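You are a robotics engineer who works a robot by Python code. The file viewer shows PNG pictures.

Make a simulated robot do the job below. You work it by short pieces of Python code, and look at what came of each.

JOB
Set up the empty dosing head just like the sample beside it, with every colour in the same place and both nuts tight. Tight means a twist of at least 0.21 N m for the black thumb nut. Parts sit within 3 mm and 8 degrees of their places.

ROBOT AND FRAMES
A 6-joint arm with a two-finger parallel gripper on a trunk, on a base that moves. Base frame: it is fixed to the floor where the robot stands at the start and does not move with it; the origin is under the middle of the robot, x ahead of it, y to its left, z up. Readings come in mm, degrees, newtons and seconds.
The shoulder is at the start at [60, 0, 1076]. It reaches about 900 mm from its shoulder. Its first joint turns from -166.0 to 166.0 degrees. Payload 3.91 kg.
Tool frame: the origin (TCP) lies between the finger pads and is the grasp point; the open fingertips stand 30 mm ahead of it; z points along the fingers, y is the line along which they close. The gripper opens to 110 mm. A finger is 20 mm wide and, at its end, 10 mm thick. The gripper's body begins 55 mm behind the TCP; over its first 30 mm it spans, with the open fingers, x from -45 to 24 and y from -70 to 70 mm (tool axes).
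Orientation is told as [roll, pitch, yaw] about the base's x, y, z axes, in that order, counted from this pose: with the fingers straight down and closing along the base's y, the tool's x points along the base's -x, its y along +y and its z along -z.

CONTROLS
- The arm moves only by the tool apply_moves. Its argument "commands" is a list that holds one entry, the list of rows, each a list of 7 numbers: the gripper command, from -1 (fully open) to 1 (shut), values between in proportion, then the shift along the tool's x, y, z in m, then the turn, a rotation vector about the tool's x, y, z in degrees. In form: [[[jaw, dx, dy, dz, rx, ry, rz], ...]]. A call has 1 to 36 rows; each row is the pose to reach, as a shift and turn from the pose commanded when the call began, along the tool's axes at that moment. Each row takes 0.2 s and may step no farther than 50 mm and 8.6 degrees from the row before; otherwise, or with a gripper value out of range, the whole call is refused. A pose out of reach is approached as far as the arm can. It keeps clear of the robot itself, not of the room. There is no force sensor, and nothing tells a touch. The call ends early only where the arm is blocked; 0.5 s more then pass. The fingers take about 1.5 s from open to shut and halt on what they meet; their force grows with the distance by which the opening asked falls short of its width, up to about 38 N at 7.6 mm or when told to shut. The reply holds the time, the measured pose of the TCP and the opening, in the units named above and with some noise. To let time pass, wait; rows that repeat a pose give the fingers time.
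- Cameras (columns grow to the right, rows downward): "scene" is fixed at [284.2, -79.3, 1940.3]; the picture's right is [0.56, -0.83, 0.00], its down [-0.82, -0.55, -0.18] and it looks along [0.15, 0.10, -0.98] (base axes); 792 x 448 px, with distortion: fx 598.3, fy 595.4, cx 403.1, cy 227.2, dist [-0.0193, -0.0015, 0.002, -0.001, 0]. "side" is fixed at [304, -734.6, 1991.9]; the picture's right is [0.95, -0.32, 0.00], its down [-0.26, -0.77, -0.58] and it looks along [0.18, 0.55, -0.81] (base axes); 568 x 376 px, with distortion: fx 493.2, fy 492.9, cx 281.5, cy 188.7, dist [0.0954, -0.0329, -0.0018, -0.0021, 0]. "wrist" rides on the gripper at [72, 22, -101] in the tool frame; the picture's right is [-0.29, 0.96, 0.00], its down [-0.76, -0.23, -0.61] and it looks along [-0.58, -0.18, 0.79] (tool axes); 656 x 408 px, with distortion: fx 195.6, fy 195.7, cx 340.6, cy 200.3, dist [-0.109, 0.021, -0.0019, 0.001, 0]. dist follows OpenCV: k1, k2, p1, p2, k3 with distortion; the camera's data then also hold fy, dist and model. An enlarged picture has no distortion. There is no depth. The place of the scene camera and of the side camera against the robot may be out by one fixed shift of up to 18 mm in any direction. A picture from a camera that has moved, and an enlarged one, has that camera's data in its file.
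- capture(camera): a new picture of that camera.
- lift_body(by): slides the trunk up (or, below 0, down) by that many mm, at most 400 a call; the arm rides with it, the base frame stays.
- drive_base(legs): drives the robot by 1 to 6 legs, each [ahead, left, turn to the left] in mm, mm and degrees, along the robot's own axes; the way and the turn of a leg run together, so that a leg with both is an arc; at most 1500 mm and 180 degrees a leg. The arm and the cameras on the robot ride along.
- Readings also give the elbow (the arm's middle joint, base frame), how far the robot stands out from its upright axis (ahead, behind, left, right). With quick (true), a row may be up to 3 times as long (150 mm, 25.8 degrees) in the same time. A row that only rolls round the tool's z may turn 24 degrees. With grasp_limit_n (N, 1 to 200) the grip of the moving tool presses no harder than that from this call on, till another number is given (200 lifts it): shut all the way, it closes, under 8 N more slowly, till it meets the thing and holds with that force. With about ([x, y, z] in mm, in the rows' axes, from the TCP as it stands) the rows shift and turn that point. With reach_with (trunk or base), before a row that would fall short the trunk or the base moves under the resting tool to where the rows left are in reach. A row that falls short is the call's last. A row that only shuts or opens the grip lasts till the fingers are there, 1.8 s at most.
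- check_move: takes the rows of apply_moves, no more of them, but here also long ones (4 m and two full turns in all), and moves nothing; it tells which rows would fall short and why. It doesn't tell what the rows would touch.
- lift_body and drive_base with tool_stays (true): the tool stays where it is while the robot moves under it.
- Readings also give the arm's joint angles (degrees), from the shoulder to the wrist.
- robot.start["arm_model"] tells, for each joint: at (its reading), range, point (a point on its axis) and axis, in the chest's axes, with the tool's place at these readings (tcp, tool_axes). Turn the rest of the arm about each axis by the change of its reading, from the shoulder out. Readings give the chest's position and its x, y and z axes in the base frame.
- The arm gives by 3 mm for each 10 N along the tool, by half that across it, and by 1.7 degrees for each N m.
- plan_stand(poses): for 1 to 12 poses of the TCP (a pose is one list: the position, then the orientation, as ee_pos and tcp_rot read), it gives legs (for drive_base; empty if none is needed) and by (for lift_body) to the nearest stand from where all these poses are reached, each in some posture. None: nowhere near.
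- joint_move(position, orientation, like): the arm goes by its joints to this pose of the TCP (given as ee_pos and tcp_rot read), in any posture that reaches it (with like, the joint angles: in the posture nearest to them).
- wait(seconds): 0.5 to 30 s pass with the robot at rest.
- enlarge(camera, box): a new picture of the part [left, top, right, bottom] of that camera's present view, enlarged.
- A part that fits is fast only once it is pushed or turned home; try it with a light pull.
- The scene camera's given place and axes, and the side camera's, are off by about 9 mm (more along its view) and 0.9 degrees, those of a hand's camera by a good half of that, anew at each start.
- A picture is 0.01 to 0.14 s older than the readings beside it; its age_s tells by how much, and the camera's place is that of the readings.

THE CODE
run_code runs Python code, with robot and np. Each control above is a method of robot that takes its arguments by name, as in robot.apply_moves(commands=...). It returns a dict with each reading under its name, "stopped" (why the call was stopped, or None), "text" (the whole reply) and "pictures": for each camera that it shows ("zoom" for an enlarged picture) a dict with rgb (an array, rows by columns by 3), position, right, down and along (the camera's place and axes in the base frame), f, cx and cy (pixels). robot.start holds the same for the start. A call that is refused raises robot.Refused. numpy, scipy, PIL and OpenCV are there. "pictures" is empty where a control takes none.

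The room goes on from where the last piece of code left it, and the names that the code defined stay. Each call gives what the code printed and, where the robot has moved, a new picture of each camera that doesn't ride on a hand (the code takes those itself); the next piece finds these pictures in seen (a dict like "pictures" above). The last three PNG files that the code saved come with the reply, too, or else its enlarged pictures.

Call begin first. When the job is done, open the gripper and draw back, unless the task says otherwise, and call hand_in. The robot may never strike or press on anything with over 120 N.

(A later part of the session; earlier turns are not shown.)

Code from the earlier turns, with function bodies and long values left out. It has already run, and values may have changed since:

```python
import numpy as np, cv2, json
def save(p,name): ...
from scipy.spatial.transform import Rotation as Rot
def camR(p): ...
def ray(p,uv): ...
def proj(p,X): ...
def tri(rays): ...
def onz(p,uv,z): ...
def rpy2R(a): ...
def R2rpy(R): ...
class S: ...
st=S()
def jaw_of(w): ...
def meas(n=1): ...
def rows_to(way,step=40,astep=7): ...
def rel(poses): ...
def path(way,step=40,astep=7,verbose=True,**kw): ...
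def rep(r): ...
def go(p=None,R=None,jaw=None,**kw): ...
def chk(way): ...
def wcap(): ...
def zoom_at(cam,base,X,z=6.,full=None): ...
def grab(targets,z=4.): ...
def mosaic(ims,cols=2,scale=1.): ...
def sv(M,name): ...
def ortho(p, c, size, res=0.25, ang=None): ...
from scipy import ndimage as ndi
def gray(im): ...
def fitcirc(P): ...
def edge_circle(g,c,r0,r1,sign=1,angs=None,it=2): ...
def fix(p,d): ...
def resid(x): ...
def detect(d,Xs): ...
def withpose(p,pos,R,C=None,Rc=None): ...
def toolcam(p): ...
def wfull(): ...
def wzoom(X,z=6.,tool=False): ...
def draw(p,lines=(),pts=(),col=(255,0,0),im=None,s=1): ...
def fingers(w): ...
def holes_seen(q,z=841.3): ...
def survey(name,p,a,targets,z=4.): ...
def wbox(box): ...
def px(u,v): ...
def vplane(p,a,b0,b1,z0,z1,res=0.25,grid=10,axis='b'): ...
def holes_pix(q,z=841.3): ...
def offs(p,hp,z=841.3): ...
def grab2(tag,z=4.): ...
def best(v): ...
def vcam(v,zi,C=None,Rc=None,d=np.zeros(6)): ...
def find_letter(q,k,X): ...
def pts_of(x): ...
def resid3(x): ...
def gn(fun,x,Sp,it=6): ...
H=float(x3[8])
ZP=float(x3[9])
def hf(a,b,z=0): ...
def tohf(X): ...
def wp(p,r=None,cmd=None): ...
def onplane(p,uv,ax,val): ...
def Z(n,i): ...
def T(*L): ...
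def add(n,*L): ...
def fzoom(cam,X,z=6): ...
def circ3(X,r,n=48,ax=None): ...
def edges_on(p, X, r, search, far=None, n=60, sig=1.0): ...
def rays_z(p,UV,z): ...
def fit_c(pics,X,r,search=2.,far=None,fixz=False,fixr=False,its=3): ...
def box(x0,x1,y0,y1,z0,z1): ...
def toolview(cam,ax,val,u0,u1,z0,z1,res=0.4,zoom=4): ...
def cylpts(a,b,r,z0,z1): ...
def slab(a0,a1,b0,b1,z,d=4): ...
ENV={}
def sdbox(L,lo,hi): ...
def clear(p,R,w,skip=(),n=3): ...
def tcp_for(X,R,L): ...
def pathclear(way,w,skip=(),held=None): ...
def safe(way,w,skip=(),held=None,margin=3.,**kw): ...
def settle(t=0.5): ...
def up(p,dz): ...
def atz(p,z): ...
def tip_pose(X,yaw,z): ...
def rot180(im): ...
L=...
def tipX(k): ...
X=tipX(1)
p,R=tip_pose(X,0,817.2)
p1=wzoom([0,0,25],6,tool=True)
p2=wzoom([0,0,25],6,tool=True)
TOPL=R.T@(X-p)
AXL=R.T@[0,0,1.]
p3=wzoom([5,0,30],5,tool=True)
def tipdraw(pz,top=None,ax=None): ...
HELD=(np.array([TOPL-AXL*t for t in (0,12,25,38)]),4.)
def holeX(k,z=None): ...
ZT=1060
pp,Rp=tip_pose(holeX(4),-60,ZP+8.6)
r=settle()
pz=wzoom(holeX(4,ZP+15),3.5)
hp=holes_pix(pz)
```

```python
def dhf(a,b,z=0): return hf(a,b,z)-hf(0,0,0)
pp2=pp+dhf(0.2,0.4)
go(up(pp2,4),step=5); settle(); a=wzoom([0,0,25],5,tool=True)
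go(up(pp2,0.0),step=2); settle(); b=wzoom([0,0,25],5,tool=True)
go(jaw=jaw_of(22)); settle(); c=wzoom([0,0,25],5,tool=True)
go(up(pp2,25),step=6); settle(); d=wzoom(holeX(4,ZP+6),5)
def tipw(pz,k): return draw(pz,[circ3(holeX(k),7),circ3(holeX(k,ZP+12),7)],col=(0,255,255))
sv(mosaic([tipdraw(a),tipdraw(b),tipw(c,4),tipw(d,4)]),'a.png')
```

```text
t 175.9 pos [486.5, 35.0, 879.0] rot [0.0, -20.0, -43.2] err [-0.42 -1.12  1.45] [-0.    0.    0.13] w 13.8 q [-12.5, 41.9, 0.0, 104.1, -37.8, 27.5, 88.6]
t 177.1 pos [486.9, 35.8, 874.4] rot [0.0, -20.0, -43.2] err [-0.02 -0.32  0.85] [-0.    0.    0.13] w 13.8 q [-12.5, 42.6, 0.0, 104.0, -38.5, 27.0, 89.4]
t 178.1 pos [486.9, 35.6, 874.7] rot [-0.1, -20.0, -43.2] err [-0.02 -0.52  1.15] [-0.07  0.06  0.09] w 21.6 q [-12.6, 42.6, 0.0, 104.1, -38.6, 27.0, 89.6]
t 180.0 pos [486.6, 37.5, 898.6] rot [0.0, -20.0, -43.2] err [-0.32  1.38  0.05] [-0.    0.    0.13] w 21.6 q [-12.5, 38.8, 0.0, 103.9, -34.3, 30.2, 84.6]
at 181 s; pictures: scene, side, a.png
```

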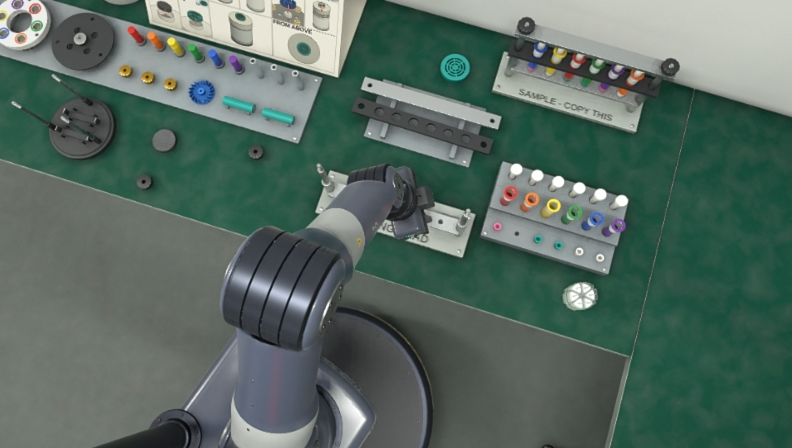

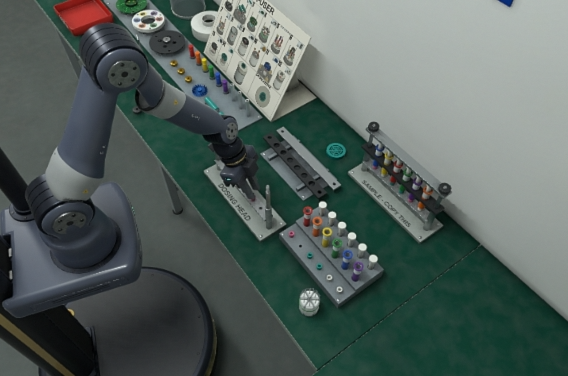

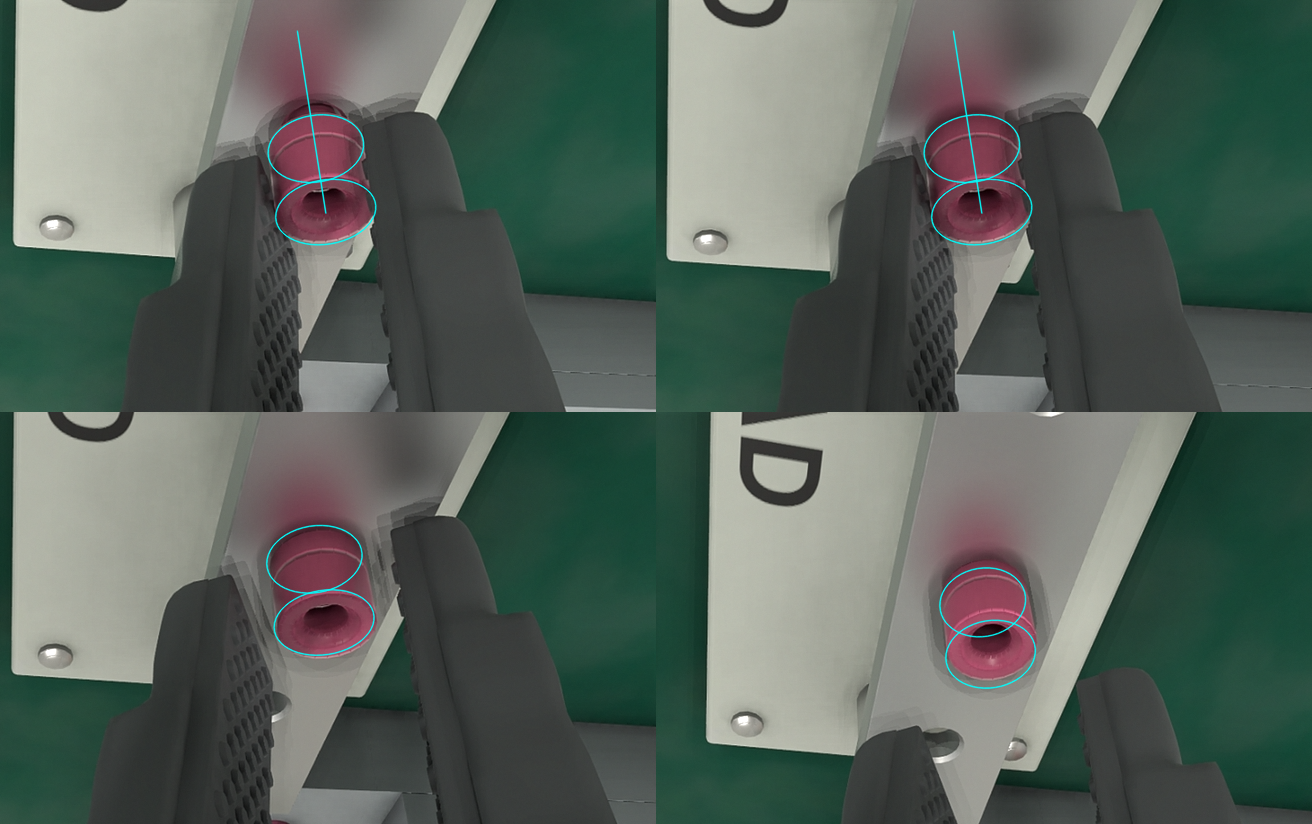

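```python
ENV['ht4']=cylpts(0,90-36*4,7,ZP,ZP+12)
def pick_tip(k,yaw):
    global TOPL,AXL,HELD
    X=tipX(k); p,R=tip_pose(X,yaw,817.2)
    safe([(atz(st.p,max(ZT,st.p[2])),st.R),(atz(p,ZT),R,jaw_of(23)),(up(p,16),R)],23,skip=('tip%d'%k,'plate','ht0','ht1','ht2','ht3','ht4','ht5'),verbose=False)
    settle(); pz=wzoom(X,5); o=fit_c([pz],X,7,1.5,1,fixz=True,fixr=True); e=o[0]-X; print('tip seen off by',tohf(o[0])-tohf(X),o[2:])
    if np.linalg.norm(e)>1.6: sv(pz,'a.png'); raise RuntimeError('look')
    p=p+0.5*e
    print(clear(p,R,23,('tip%d'%k,'rack')))
    go(p,R,step=4,verbose=False); go(jaw=1,grasp_limit_n=10,verbose=False); r=settle(); print('width',r['gripper_width'])
    assert 12.5<r['gripper_width']<15
    TOPL=R.T@(X+0.5*e-p); AXL=R.T@[0,0,1.]; HELD=(np.array([TOPL-AXL*t for t in (0,12,25,38)]),4.)
    go(up(p,45),step=6,verbose=False); settle(); del ENV['tip%d'%k]
    return tipdraw(wzoom([5,0,30],5,tool=True))
def hover_tip(h,yaw):
    pp,Rp=tip_pose(holeX(h),yaw,ZP+8.6)
    safe([(atz(st.p,ZT),st.R),(atz(pp,ZT),Rp),(up(pp,31),Rp)],14,held=HELD,skip=('plate',))
    settle(); pz=wzoom(holeX(h,ZP+15),3.5); o=fit_c([pz],holeX(h),5.05,1.6,-1,fixz=True,fixr=True); e=o[0]-holeX(h); print('hole seen off by',tohf(o[0])-tohf(holeX(h)),o[2:])
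    return pp,Rp,e,draw(pz,[circ3(o[0],5)],[up(o[0],5)],col=(0,255,255))
def drop_tip(h,pp,e):
    assert np.linalg.norm(e)<1.8
    pp2=pp+0.5*e; print(clear(pp2,st.R,22,('plate',)))
    go(up(pp2,4),step=5,verbose=False); go(pp2,step=2); go(jaw=jaw_of(22),verbose=False); settle(); c=wzoom([0,0,25],5,tool=True)
    go(up(pp2,25),step=6,verbose=False); settle(); d=wzoom(holeX(h,ZP+6),5); ENV['ht%d'%h]=cylpts(0,90-36*h,7,ZP,ZP+12)
    return tipw(c,h),tipw(d,h)
p,R=tip_pose(tipX(0),50,817.2); print(clear(p,R,23,('tip0','rack')),chk([(p,R)]))
i1=pick_tip(0,50)
pp,Rp,e,i2=hover_tip(0,90)
sv(mosaic([i1,i2]),'a.png')
```

```text
[(11.8, 'postR', 'body'), (13.0, 'bar1', 'body'), (17.0, 'bar0', 'fing')] every row is in reach
clearance (11.8, 'postR', 'body')
tip seen off by [-0.17  0.13 -0.  ] (0.07742558970541236, 33)
[(11.8, 'postR', 'body'), (13.1, 'bar1', 'body'), (17.0, 'bar0', 'fing')]
width 13.6
clearance (11.8, 'postR', 'body')
t 196.8 pos [451.4, 165.4, 904.8] rot [0.1, -20.0, 106.3] err [0.06 1.2  0.25] [-0.03  0.09 -0.34] w 13.6 q [-13.3, 41.6, 0.0, 96.3, 27.9, 46.8, -113.2]
hole seen off by [-0.19 -1.02 -0.  ] (0.020140096602084157, 33)
at 197 s; pictures: scene, side, a.png
```

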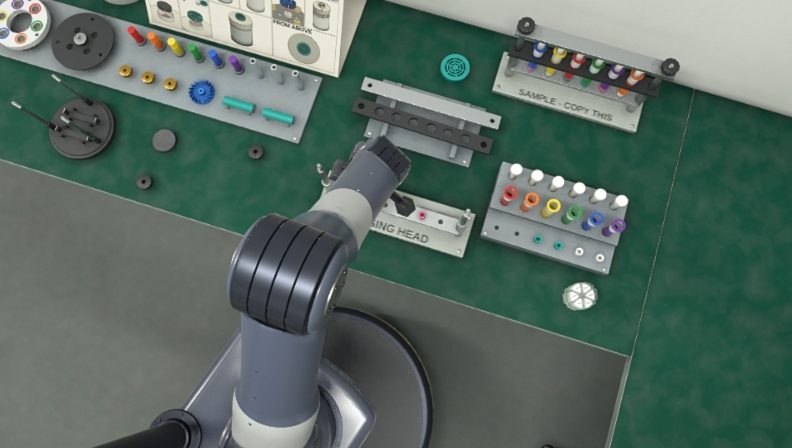

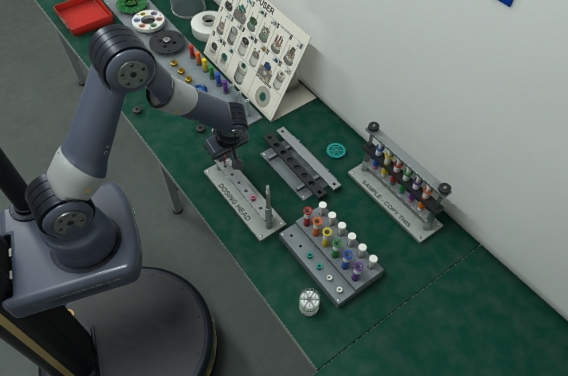

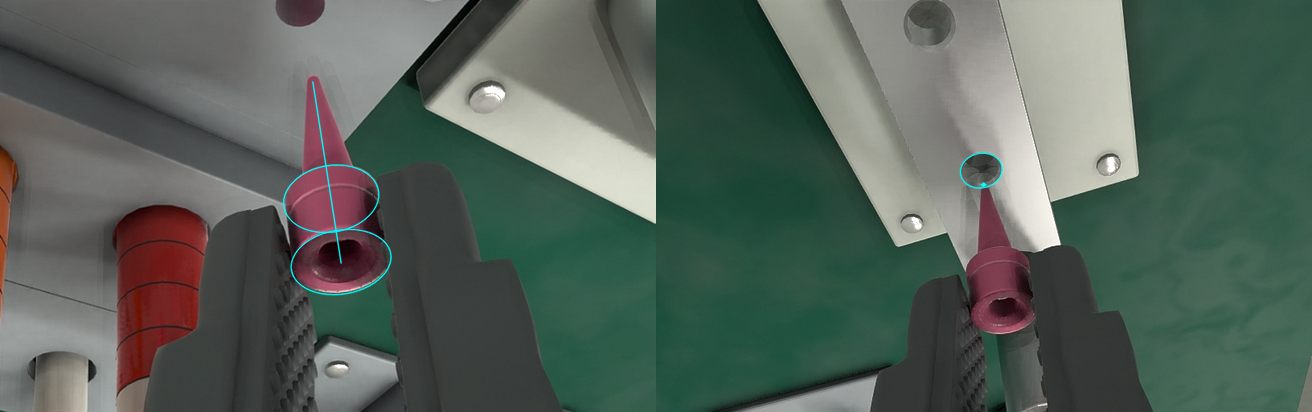

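```python
c,d=drop_tip(0,up(pp,-0.4),e*0.6)
i1=pick_tip(5,0)
pp,Rp,e,i2=hover_tip(5,-90)
sv(mosaic([c,d,i1,i2]),'a.png')
```

```text
[(14.6, 'postL', 'body'), (49.0, 'base', 'ftip'), (60.1, 'postR', 'cam')]
t 199.6 pos [450.6, 164.0, 874.3] rot [0.1, -20.0, 106.4] err [-0.77  0.11  1.15] [-0.03  0.09 -0.24] w 13.6 q [-13.2, 45.7, 0.0, 96.6, 29.9, 43.1, -116.2]
clearance (13.3, 'tip4', 'ftip')
tip seen off by [ 1.16 -0.18 -0.  ] (0.015966543764150742, 33)
[(10.8, 'tip4', 'fing'), (23.6, 'thing', 'fing'), (30.1, 'bar5', 'ftip')]
width 13.5
clearance (10.4, 'postR', 'held')
t 218.4 pos [498.8, 1.9, 904.9] rot [-0.2, -19.9, -73.1] err [-0.89 -0.85  0.35] [0.04 0.21 0.16] w 13.5 q [-9.3, 41.8, 0.0, 96.0, -29.3, 43.5, 104.1]
hole seen off by [ 0.68 -0.01 -0.  ] (0.04213094898045133, 32)
at 219 s; pictures: scene, side, a.png
```

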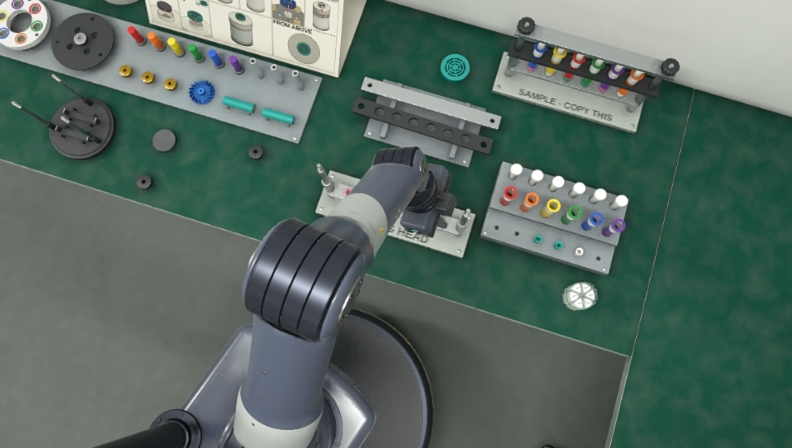

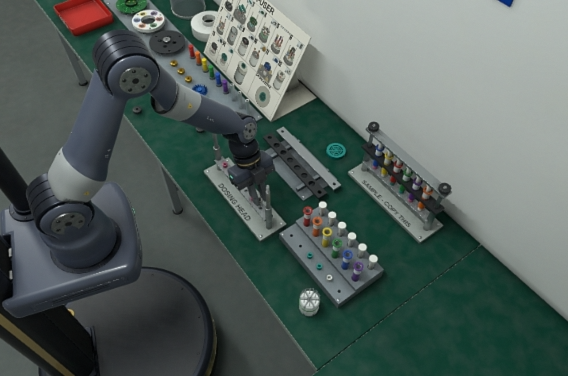

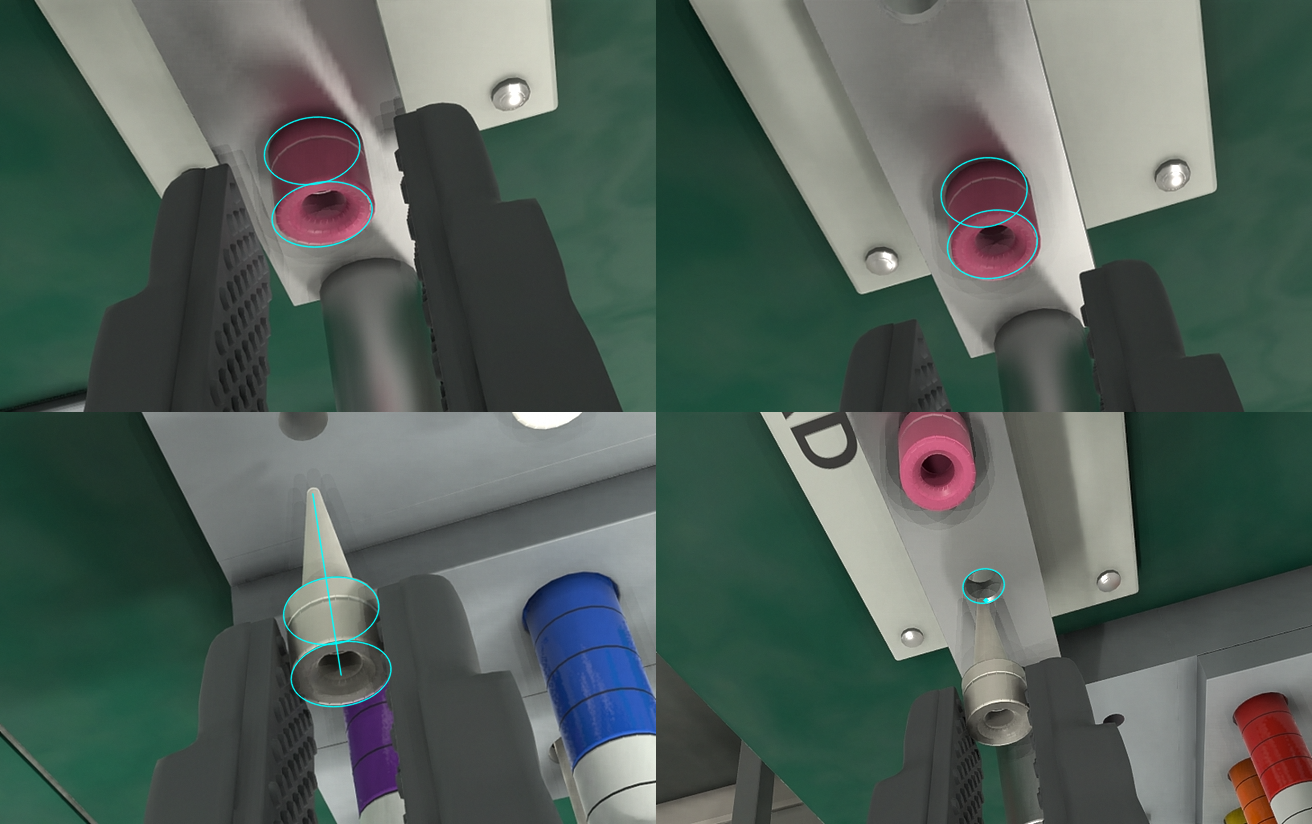

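```python
c,d=drop_tip(5,up(pp,-0.4),e)
i1=pick_tip(4,0)
pp,Rp,e,i2=hover_tip(1,70)
c2,d2=drop_tip(1,up(pp,-0.4),e)
sv(mosaic([d,i1,i2,d2]),'a.png')
```

```text
[(14.3, 'postR', 'body'), (18.5, 'ht4', 'fing'), (49.0, 'base', 'ftip')]
t 221.1 pos [498.3, 3.5, 873.4] rot [-0.1, -19.8, -73.0] err [-1.72  0.66  0.25] [0.16 0.15 0.29] w 13.5 q [-9.3, 45.9, 0.0, 96.0, -31.7, 39.8, 107.3]
clearance (13.3, 'tip3', 'ftip')
tip seen off by [ 0.21  0.64 -0.  ] (0.021948652510385358, 33)
[(10.7, 'tip3', 'fing'), (23.2, 'thing', 'fing'), (30.6, 'bar4', 'ftip')]
width 13.5
clearance (13.4, 'postR', 'held')
t 240.0 pos [458.7, 130.7, 902.7] rot [0.2, -20.0, 86.6] err [-0.99  1.21 -1.85] [ 0.01  0.19 -0.  ] w 13.5 q [-8.4, 39.7, 0.0, 101.0, 31.9, 39.8, -103.2]
hole seen off by [0.57 0.07 0.  ] (0.026745395147829143, 33)
[(12.8, 'ht0', 'ftip'), (45.7, 'postL', 'ftip'), (48.9, 'base', 'ftip')]
t 242.8 pos [459.3, 130.3, 873.8] rot [0.1, -19.7, 86.5] err [-0.65  0.7   0.65] [-0.29  0.11 -0.14] w 13.5 q [-8.6, 43.8, 0.0, 101.0, 34.3, 36.0, -106.2]
at 246 s; pictures: scene, side, a.png
```

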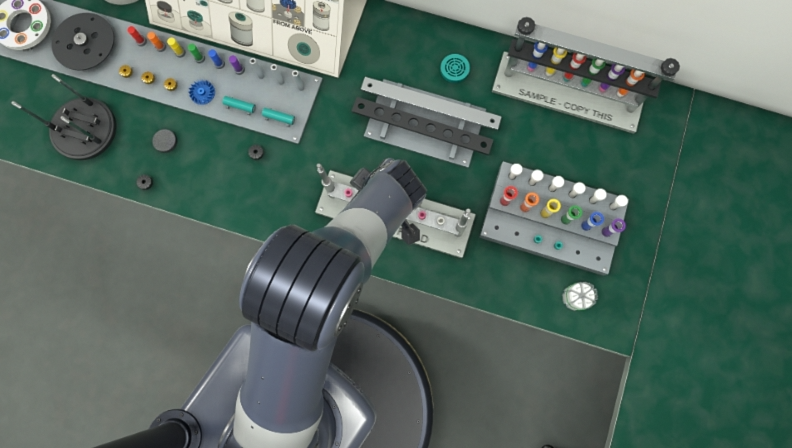

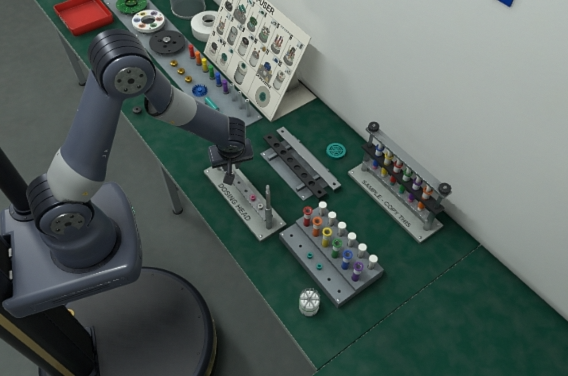

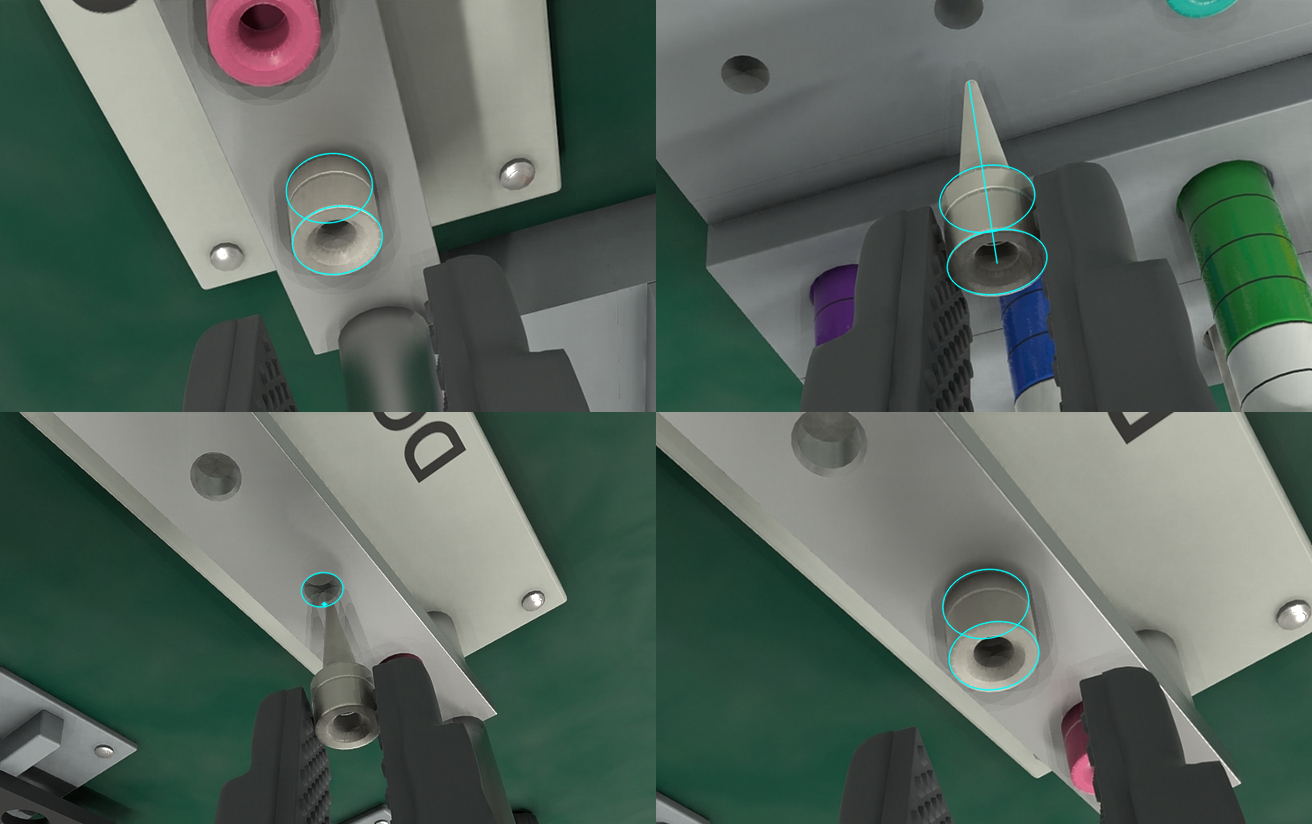

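```python
ims=[]
for k,h,y in[(3,2,55),(2,3,-50)]:
    i1=pick_tip(k,0)
    pp,Rp,e,i2=hover_tip(h,y)
    c2,d2=drop_tip(h,up(pp,-0.4),e); ims+=[i2,d2]
sv(mosaic(ims),'a.png')
safe([(atz(st.p,ZT),st.R),(hf(0,0,1050),rpy2R([0,0,H]))],22,skip=('plate',))
settle(); pz=wzoom(hf(0,0,845),3.)
sv(draw(pz,[circ3(holeX(k,ZP+12),7) for k in range(6)],col=(0,255,255),s=1.5),'b.png')
```

```text
clearance (13.3, 'tip2', 'ftip')
tip seen off by [ 0.31  0.18 -0.  ] (0.07818807116043747, 33)
[(10.8, 'tip2', 'fing'), (30.5, 'bar3', 'ftip'), (31.2, 'thing', 'fing')]
width 13.6
clearance (13.3, 'postR', 'held')
t 261.6 pos [468.8, 96.2, 906.0] rot [0.3, -20.1, 71.4] err [0.25 0.92 1.45] [ 0.18  0.24 -0.17] w 13.6 q [-4.3, 38.3, 0.0, 103.3, 33.4, 35.3, -94.2]
hole seen off by [-0.29 -1.26  0.  ] (0.02161665674302693, 33)
[(9.2, 'ht1', 'ftip'), (39.2, 'ht4', 'fing'), (43.1, 'ht0', 'ftip')]
t 264.3 pos [468.0, 95.2, 873.7] rot [0.2, -20.1, 71.5] err [-0.59  0.57  0.55] [ 0.15  0.15 -0.1 ] w 13.6 q [-4.1, 42.8, 0.0, 103.5, 37.7, 31.4, -99.5]
clearance (17.5, 'rack', 'ftip')
tip seen off by [ 0.58  0.02 -0.  ] (0.12233419158300496, 33)
[(30.4, 'bar2', 'ftip'), (31.5, 'bar1', 'body'), (31.5, 'bar3', 'body')]
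width 13.7
clearance (13.0, 'postR', 'held')
t 282.5 pos [475.8, 70.3, 903.3] rot [0.0, -19.9, -33.4] err [-0.09  0.92 -1.25] [ 0.05  0.08 -0.07] w 13.7 q [-16.8, 36.9, 0.0, 106.2, -33.6, 28.0, 78.8]
hole seen off by [ 0.25 -0.51  0.  ] (0.016471620966316713, 33)
[(6.7, 'ht4', 'ftip'), (8.6, 'ht2', 'fing'), (35.1, 'postL', 'cam')]
t 285.1 pos [475.0, 69.2, 873.7] rot [0.1, -19.8, -33.2] err [-1.09  0.03  0.55] [0.19 0.12 0.16] w 13.7 q [-16.6, 41.6, 0.0, 106.3, -39.6, 24.1, 85.3]
clearance (24.2, 'ht3', 'ftip')
t 291.1 pos [475.2, 82.7, 1050.5] rot [0.1, 0.0, 16.9] err [-0.32 -0.78  0.5 ] [0.1  0.03 0.23] w 22.5 q [-11.1, 25.2, 0.0, 88.4, 0.3, 66.5, -5.9]
at 292 s; pictures: scene, side, a.png, b.png
```

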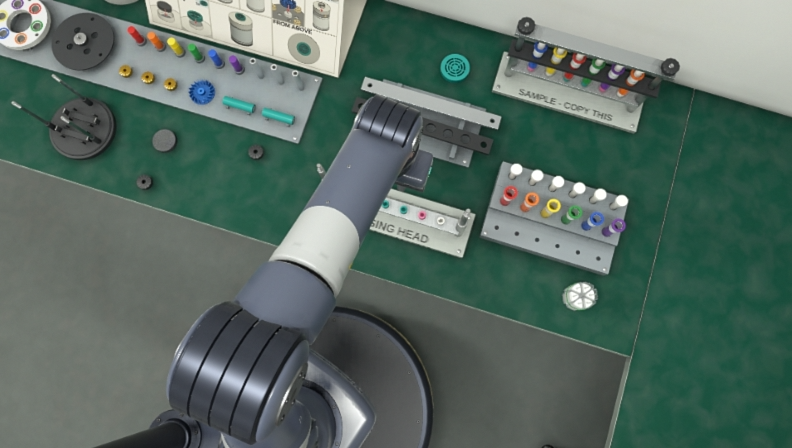

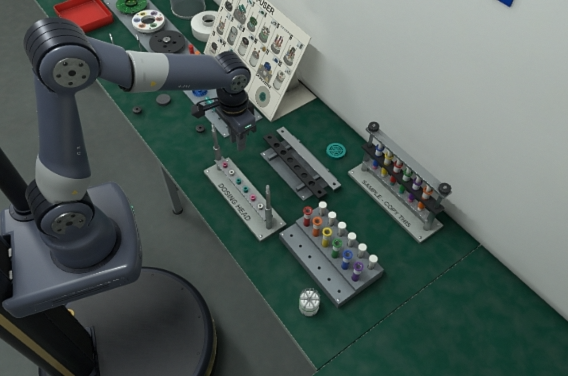

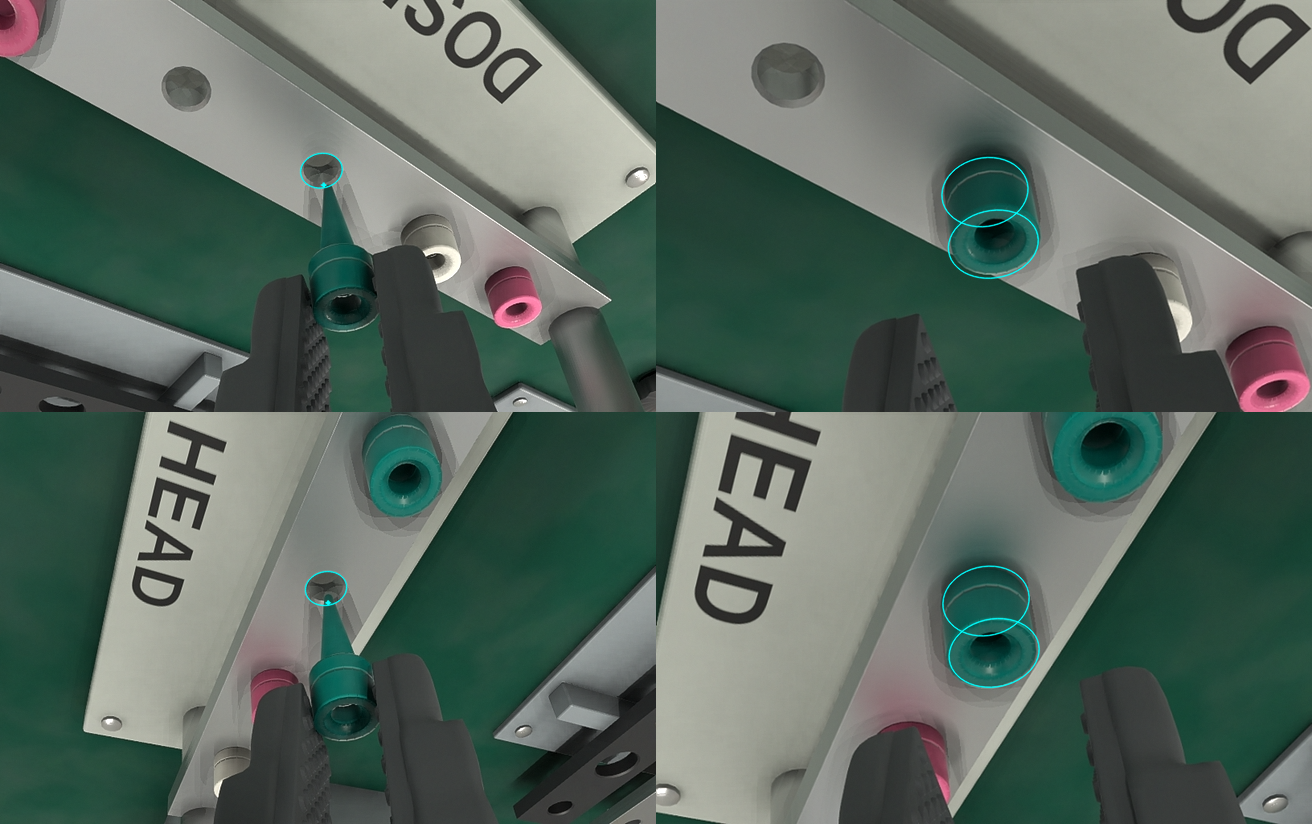

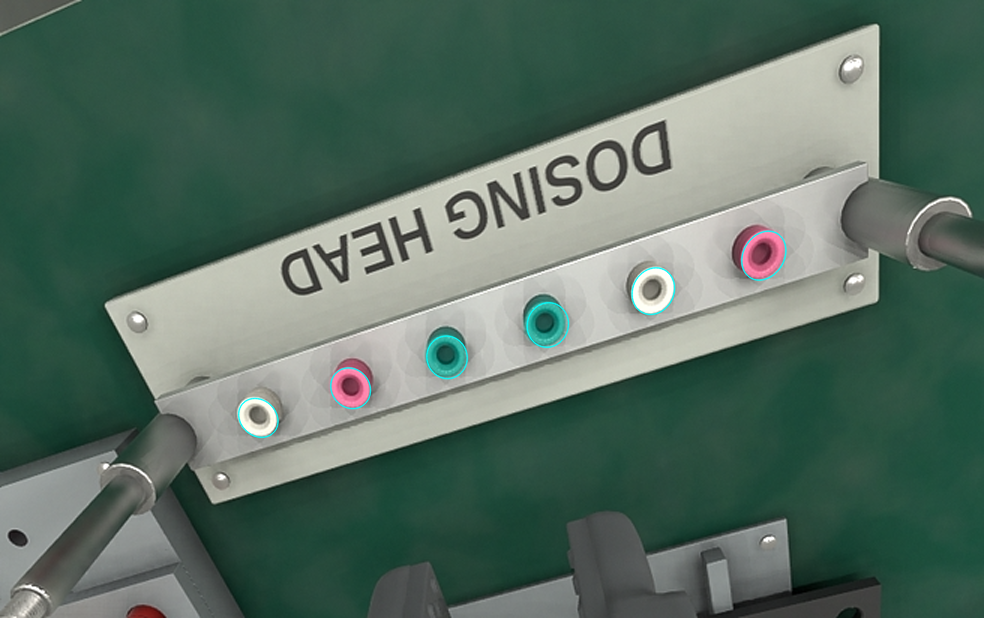

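```python
Rb=rpy2R([0,0,H+90])
print(chk([(hf(183,3,826),Rb)]),chk([(hf(183,3,826),rpy2R([0,0,H-90]))]))
safe([(hf(183,3,1050),Rb,jaw_of(40)),(hf(183,3,920),Rb)],40)
settle()
g1=[wzoom(hf(183,b,807),3.5) for b in(-110,0,110)]
sv(mosaic(g1+[wfull()]),'a.png')
sv(mosaic([ortho(Z('b1',0),hf(208,0,806.6),(320,100),0.25)[0],ortho(Z('b1',1),hf(208,0,806.6),(320,100),0.25)[0]],1),'b.png')
```

```text
every row is in reach every row is in reach
clearance (83.1, 'blk', 'ftip')
t 295.8 pos [650.3, 139.4, 920.0] rot [0.0, 0.2, 106.9] err [0.34 0.55 0.  ] [-0.19 -0.06  0.23] w 40.5 q [-13.3, 61.0, 0.0, 50.8, -0.1, 68.2, -93.4]
at 296 s; pictures: scene, side, a.png, b.png
```

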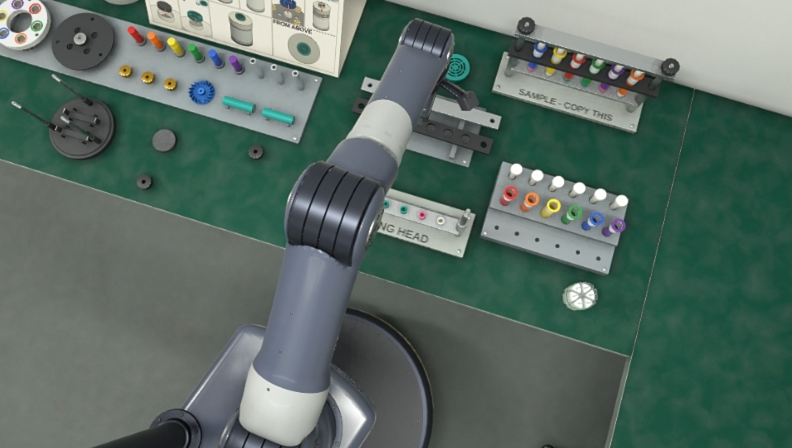

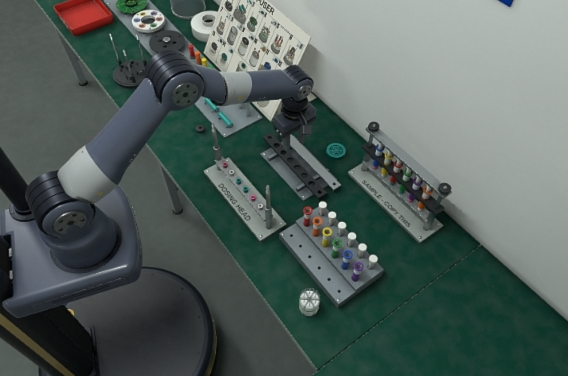

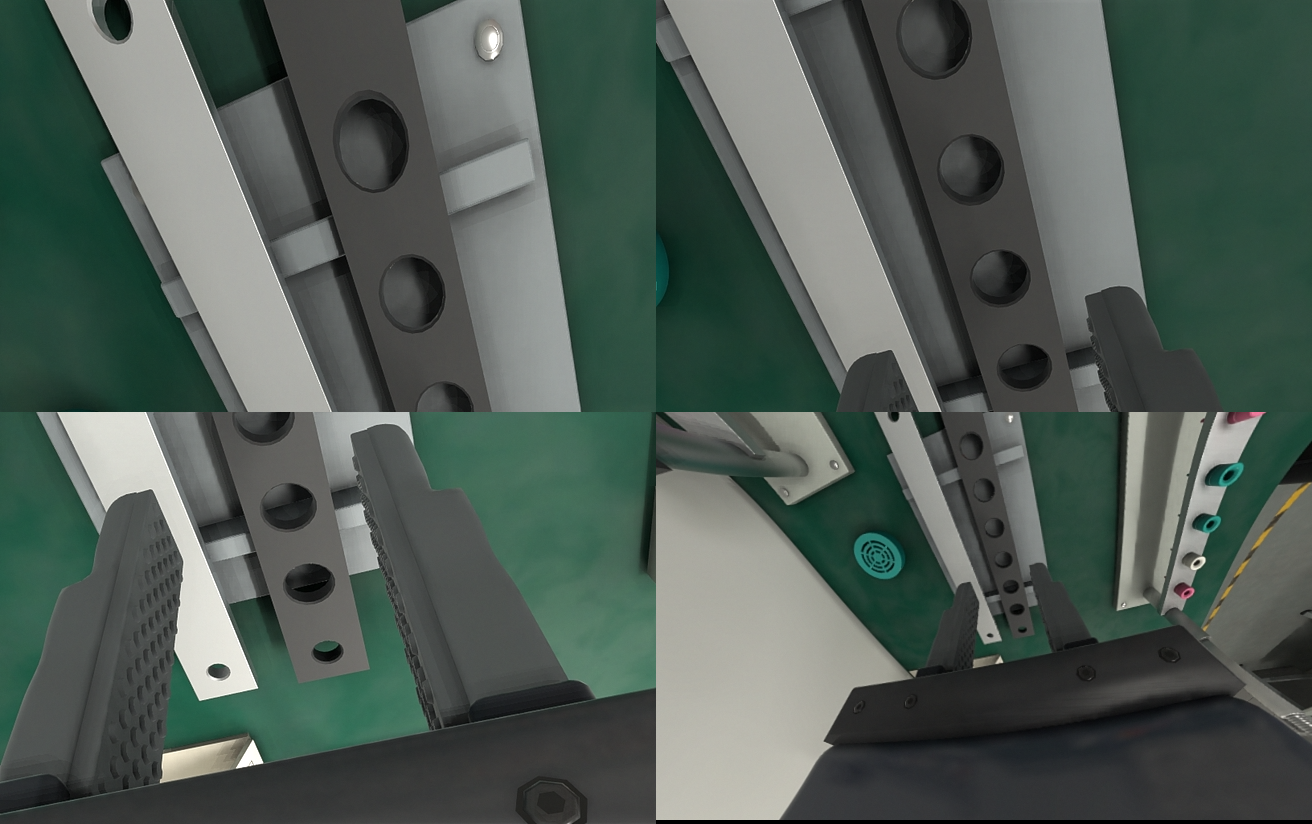

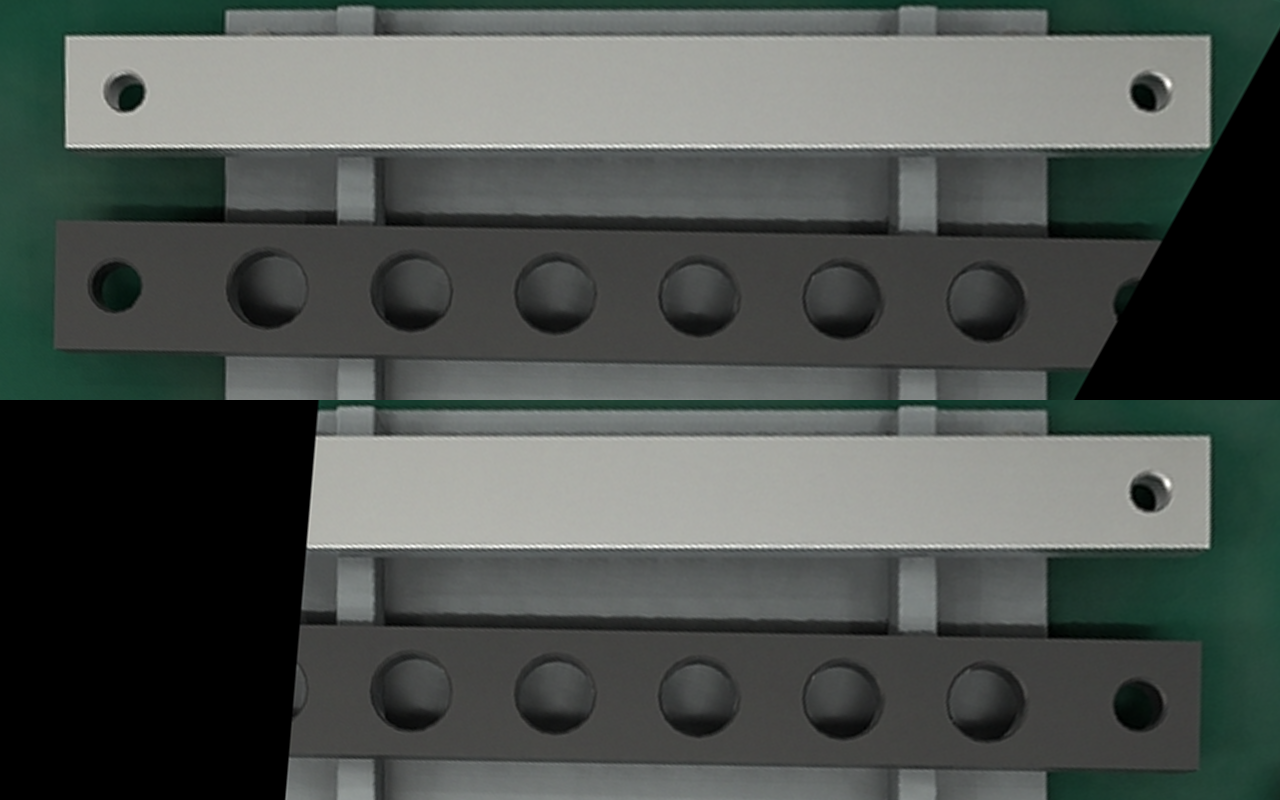

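```python
BP=g1+[Z('b1',0),Z('b1',1),Z('b2',0),Z('b2',1)]
C=[]
for b in(90,54,18,-18,-54,-90):
    o=fit_c(BP,hf(183.3+b*0.0183,3.3+b,806.6),10.2,0.7); C.append(tohf(o[0])); print(tohf(o[0]),np.round(o[1:],2))
C=np.array(C); cb=C.mean(0); sl=np.polyfit(C[:,1],C[:,0],1)[0]; print(cb,np.degrees(sl))
for b in(128,-128):
    o=fit_c(BP,hf(183.3+b*0.0183,3.3+b,806.6),6.6,0.7); print(tohf(o[0]),np.round(o[1:],2))
    o=fit_c(BP,hf(234,0.7+b,806.6),5.1,0.7); print(tohf(o[0]),np.round(o[1:],2))
print(tohf(T((Z('b1',0),(363,73)),(Z('b2',0),(387,416-412)))[0]),tohf(T((Z('b1',1),(961-656,116)),(Z('b2',1),(931-656,499-412)),(g1[0],(489,41)))[0]))
sv(vplane(Z('b2',0),167.3+2.6,160,40,785,815,0.1,2),'a.png')
```

```text
[185.37  93.23 806.96] [  9.71   0.18 181.  ]
[184.79  57.38 806.72] [  9.76   0.18 347.  ]
[184.79  21.23 804.8 ] [ 10.13   0.18 329.  ]
[184.21 -14.88 804.55] [ 10.16   0.19 321.  ]
[182.88 -50.77 806.5 ] [  9.77   0.17 327.  ]
[181.87 -86.64 807.49] [  9.61   0.15 288.  ]
[183.99   3.26 806.17] 1.083322372656319
[186.37 131.25 805.92] [  6.37   0.17 178.  ]
[235.29 129.41 805.07] [  5.04   0.18 173.  ]
[ 181.4  -124.3   807.25] [  6.22   0.07 133.  ]
[ 234.65 -127.17  806.84] [  4.65   0.11 279.  ]
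[143.79  97.79 795.93] [145.27 -99.97 782.12]
at 296 s; pictures: a.png
```

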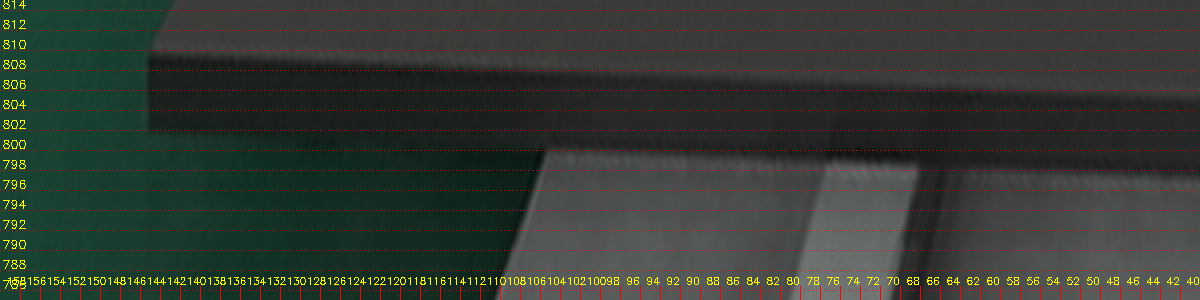

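```python
ENV['sil']=slab(220.5,248.5,-142,144,806.6,2); ENV['blk']=slab(167.5,200,-140,146,806.6,2)
Rg=rpy2R([0,0,H+90-1.08]); pg=hf(183.7,3.3,825.5)
safe([(up(pg,20),Rg,jaw_of(40))],40)
settle(); pz=wzoom(hf(183.7,-15,806.6),3)
def barlines(c,Rb_,w=32,L=143,holes=((18,10),(54,10),(90,10),(128,6.6))):
    # c: centre of top face, Rb_: columns = along, across, down
    out=[np.array([c+Rb_@[x,y,0] for x,y in[(-L,-w/2),(L,-w/2),(L,w/2),(-L,w/2),(-L,-w/2)]])]
    for x,r in holes:
        for s in(1,-1): out.append(circ3(c+Rb_@[s*x,0,0],r,ax=Rb_[:,2]))
    return out
def dense(Ls,n=20): return [np.vstack([np.linspace(L[i],L[i+1],n) for i in range(len(L)-1)]) if len(L)<8 else L for L in Ls]
a=draw(pz,dense(barlines(atz(pg,806.6),Rg)),col=(0,255,255))
print(clear(pg,Rg,40))
go(pg,step=4); go(jaw=1,grasp_limit_n=30); r=settle(); rep(r)
go(up(pg,30),step=4); r=settle(); rep(r)
pz=wzoom([15,0,19],2.6,tool=True)
b=draw(toolcam(pz),dense(barlines(np.array([0,0,18.9]),np.eye(3),L=100,holes=((18,10),(54,10),(90,10)))),col=(0,255,255))
sv(mosaic([a,b],1,1.5),'a.png')
```

```text
clearance (9.6, 'blk', 'ftip')
t 297.2 pos [649.9, 139.3, 845.8] rot [-0.1, 0.0, 105.5] err [-0.65 -0.04  0.3 ] [ 0.03 -0.1  -0.09] w 40.5 q [-13.2, 67.8, 0.0, 51.3, 0.0, 60.8, -92.4]
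[(3.5, 'blk', 'ftip'), (6.6, 'sil', 'ftip'), (96.4, 'pl0', 'cam')]
t 298.9 pos [650.6, 139.7, 826.0] rot [-0.1, 0.0, 105.5] err [0.05 0.36 0.5 ] [ 0.03 -0.1  -0.09] w 40.5 q [-13.2, 69.8, 0.0, 50.9, 0.0, 59.1, -92.3]
t 299.7 pos [650.2, 139.9, 826.0] rot [0.0, 0.1, 105.5] err [-0.35  0.56  0.5 ] [-0.1  -0.03 -0.09] w 31.2 q [-13.2, 69.7, 0.0, 51.0, 0.0, 59.2, -92.3]
t 300.2 pos [650.2, 140.0, 826.0] rot [0.0, 0.1, 105.5] err [-0.35  0.66  0.5 ] [-0.1  -0.03 -0.09] w 31.2 q [-13.2, 69.7, 0.0, 51.0, 0.0, 59.2, -92.3]
t 302.2 pos [651.6, 139.0, 856.5] rot [0.2, 0.1, 105.6] err [ 1.05 -0.34  1.  ] [-0.15  0.17  0.01] w 31.2 q [-13.3, 66.8, 0.0, 51.4, -0.1, 61.8, -92.2]
t 302.7 pos [651.9, 139.1, 856.6] rot [0.1, 0.1, 105.6] err [ 1.35 -0.24  1.1 ] [-0.12  0.07  0.01] w 31.2 q [-13.3, 66.8, 0.0, 51.4, -0.1, 61.8, -92.3]
at 303 s; pictures: scene, side, a.png
```

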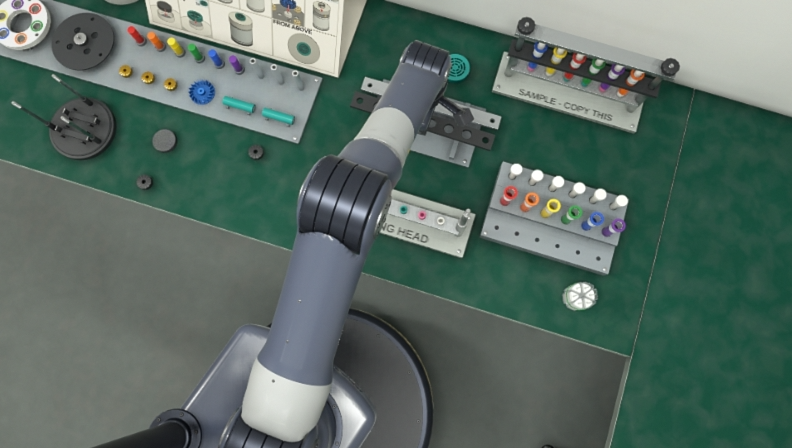

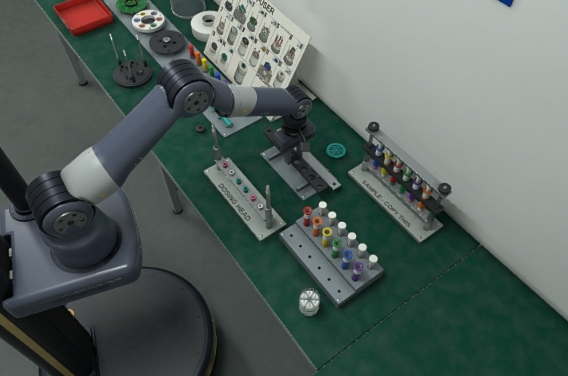

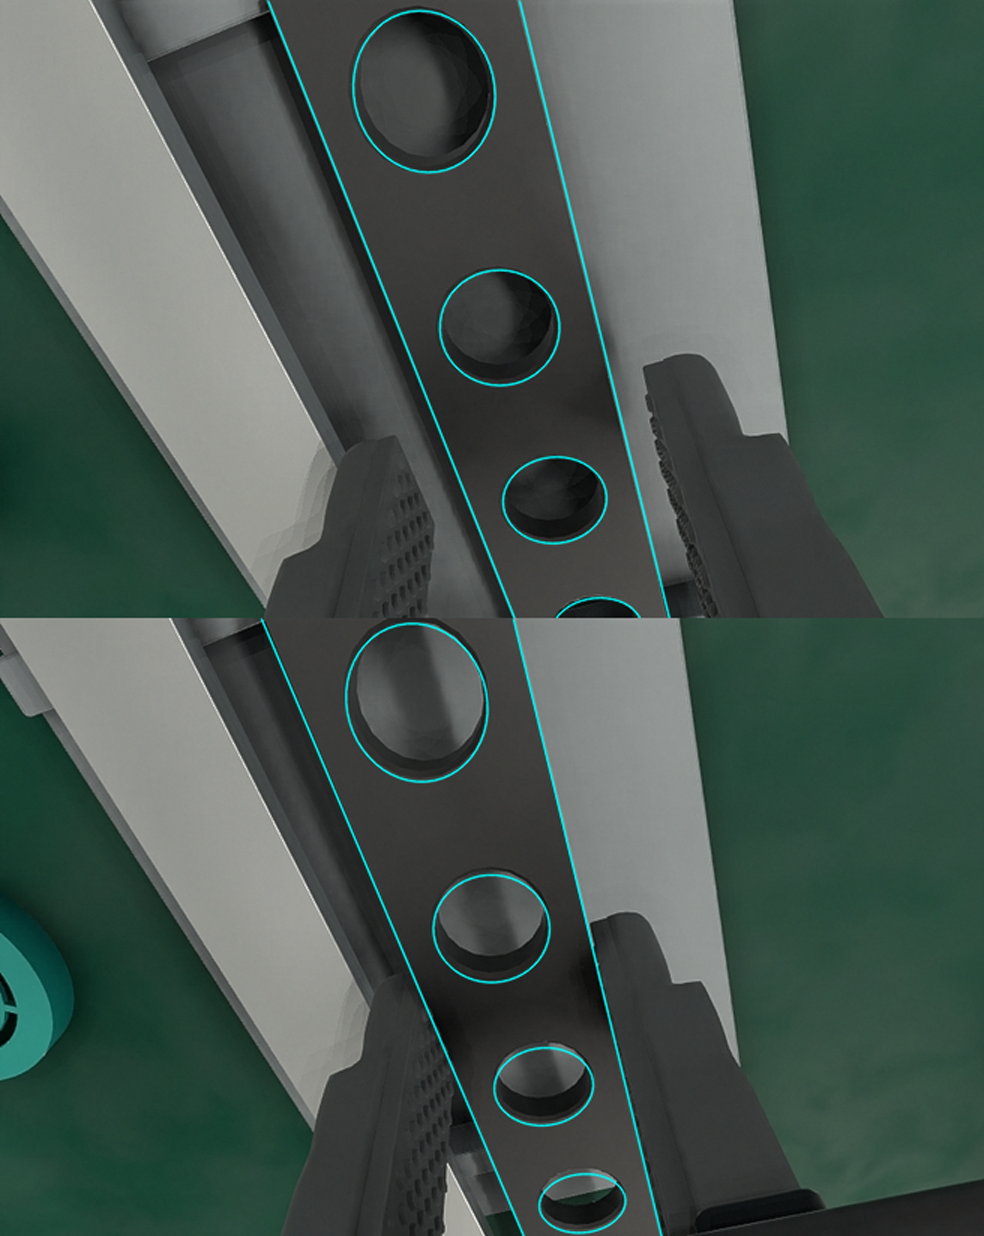

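```python
del ENV['blk']
def edge_pts(p,curves,search_px,sig=1.0,gamma=0.5,thr=1.0,sign=None):
    im=255*(np.asarray(p['rgb']).astype(np.float32)/255)**gamma; out=[]
    im=cv2.GaussianBlur(im,(0,0),0.7)
    s=np.arange(-search_px,search_px+.01,0.25)
    for ci,Cv in enumerate(curves):
        uv=proj(p,Cv); tg=np.gradient(uv,axis=0); tg/=np.linalg.norm(tg,axis=1)[:,None]; nm=np.c_[-tg[:,1],tg[:,0]]
        for j in range(len(uv)):
            q=uv[j]+s[:,None]*nm[j]
            if q.min()<3 or q[:,0].max()>im.shape[1]-4 or q[:,1].max()>im.shape[0]-4: continue
            v=np.stack([sum(ndi.map_coordinates(im[...,c],[q[:,1]+t*tg[j,1],q[:,0]+t*tg[j,0]],order=1) for t in(-1,0,1))/3 for c in range(3)],1)
            g=np.linalg.norm(ndi.gaussian_filter1d(v,sig*4*0.6,axis=0,order=1,mode='nearest'),axis=1)*4
            i=int(np.argmax(g))
            if 1<i<len(s)-2 and g[i]>thr:
                o=0.5*(g[i-1]-g[i+1])/(g[i-1]-2*g[i]+g[i+1]-1e-9); out.append((ci,j,q[i]+o*.25*nm[j],nm[j]))
    return out
def fit_model(pics,model,x0,prior,searches=(8,4,2.5),**kw):
    x=np.array(x0,float);x0=x.copy();prior=np.array(prior,float)
    for sp in searches:
        E=[edge_pts(p,model(x),sp,**kw) for p in pics]
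        idx=[(np.array([e[0] for e in Ei],int),np.array([e[1] for e in Ei],int),np.array([e[2] for e in Ei]),np.array([e[3] for e in Ei])) for Ei in E]
        def f(y):
            M=model(y);off=np.r_[0,np.cumsum([len(m) for m in M])];A_=np.vstack(M);o=[]
            for p,(ci,j,uv,nm) in zip(pics,idx):
                if len(ci): o.append(((proj(p,A_[off[ci]+j])-uv)*nm).sum(1))
            return np.concatenate(o)
        for it in range(6):
            r=f(x);J=np.stack([(f(x+1e-3*np.eye(len(x))[i])-r)/1e-3 for i in range(len(x))],1)
            w=1/np.sqrt(1+(r/max(0.5,sp/4))**2)/1.5
            A_=np.vstack([J*w[:,None],np.diag(1/prior)]);x=x-np.linalg.lstsq(A_,np.r_[r*w,(x-x0)/prior],rcond=None)[0]
    r=f(x)
    return x,np.sqrt(np.diag(np.linalg.inv(A_.T@A_))),float(np.median(np.abs(r))),len(r)
def arc(c,r,a0,a1,n=24): t=np.radians(np.linspace(a0,a1,n)); return np.array(c,float)+r*np.c_[np.cos(t),np.sin(t),0*t]
def xf(x,Ls,c=(0,0,0)):
    R=Rot.from_rotvec(np.radians(x[3:6])).as_matrix(); return [(L-c)@R.T+c+x[:3] for L in Ls]
def blk_model(x):
    Ls=[np.linspace([15,s*16,0],[100,s*16,0],40) for s in(1,-1)]
    Ls+=[arc([54,0,0],x[6],0,350,36),arc([18,0,0],x[6],0,350,36),arc([-18,0,0],x[6],0,350,36),arc([-54,0,0],x[6],0,350,36),arc([90,0,0],x[6],100,260)]
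    return xf(x,Ls)
Rh=rpy2R([0,0,H+90])
path([(atz(st.p,1040),st.R),(hf(0,0,1040),Rh),(hf(0,0,1019),Rh,None,8)]); r=settle(); rep(r)
hp_=[toolcam(wzoom([x,0,19],5,tool=True)) for x in(70,40,5,-30)]
xb,sd,e,n=fit_model(hp_,blk_model,[0.5,0,19.2,0,0,0,10.2],[2,2,2,1,1,1,.3],searches=(5,3,2)); print(xb,sd,e,n)
def bright(im,g=0.55): return (255*(np.asarray(im)/255.)**g).astype(np.uint8)
sv(mosaic([draw(p,blk_model(xb),col=(0,255,255),im=bright(p['rgb'])) for p in hp_]),'a.png')
sv(mosaic([draw(p,[circ3(hf(0,b,986.5),3.2)],col=(0,255,255)) for p,b in[(fzoom(c,hf(0,b,990),8),b) for c in('scene','side') for b in(128,-128)]]),'b.png')
```

```text
t 305.6 pos [475.7, 81.7, 1019.9] rot [-0.2, 0.1, 106.5] err [ 0.18 -1.78  0.9 ] [-0.04 -0.22 -0.17] w 31.2 q [-11.2, 27.4, 0.0, 91.2, -0.1, 61.2, -95.3]
t 306.1 pos [475.7, 81.7, 1020.0] rot [-0.2, 0.2, 106.5] err [ 0.18 -1.78  1.  ] [-0.13 -0.25 -0.17] w 31.2 q [-11.2, 27.4, 0.0, 91.2, -0.1, 61.2, -95.2]
[ 0.59  0.03 19.82 -0.17 -0.09  0.03 10.29] [0.03 0.02 0.06 0.37 0.08 0.03 0.02] 0.1678568086837225 324
at 306 s; pictures: scene, side, a.png, b.png
```

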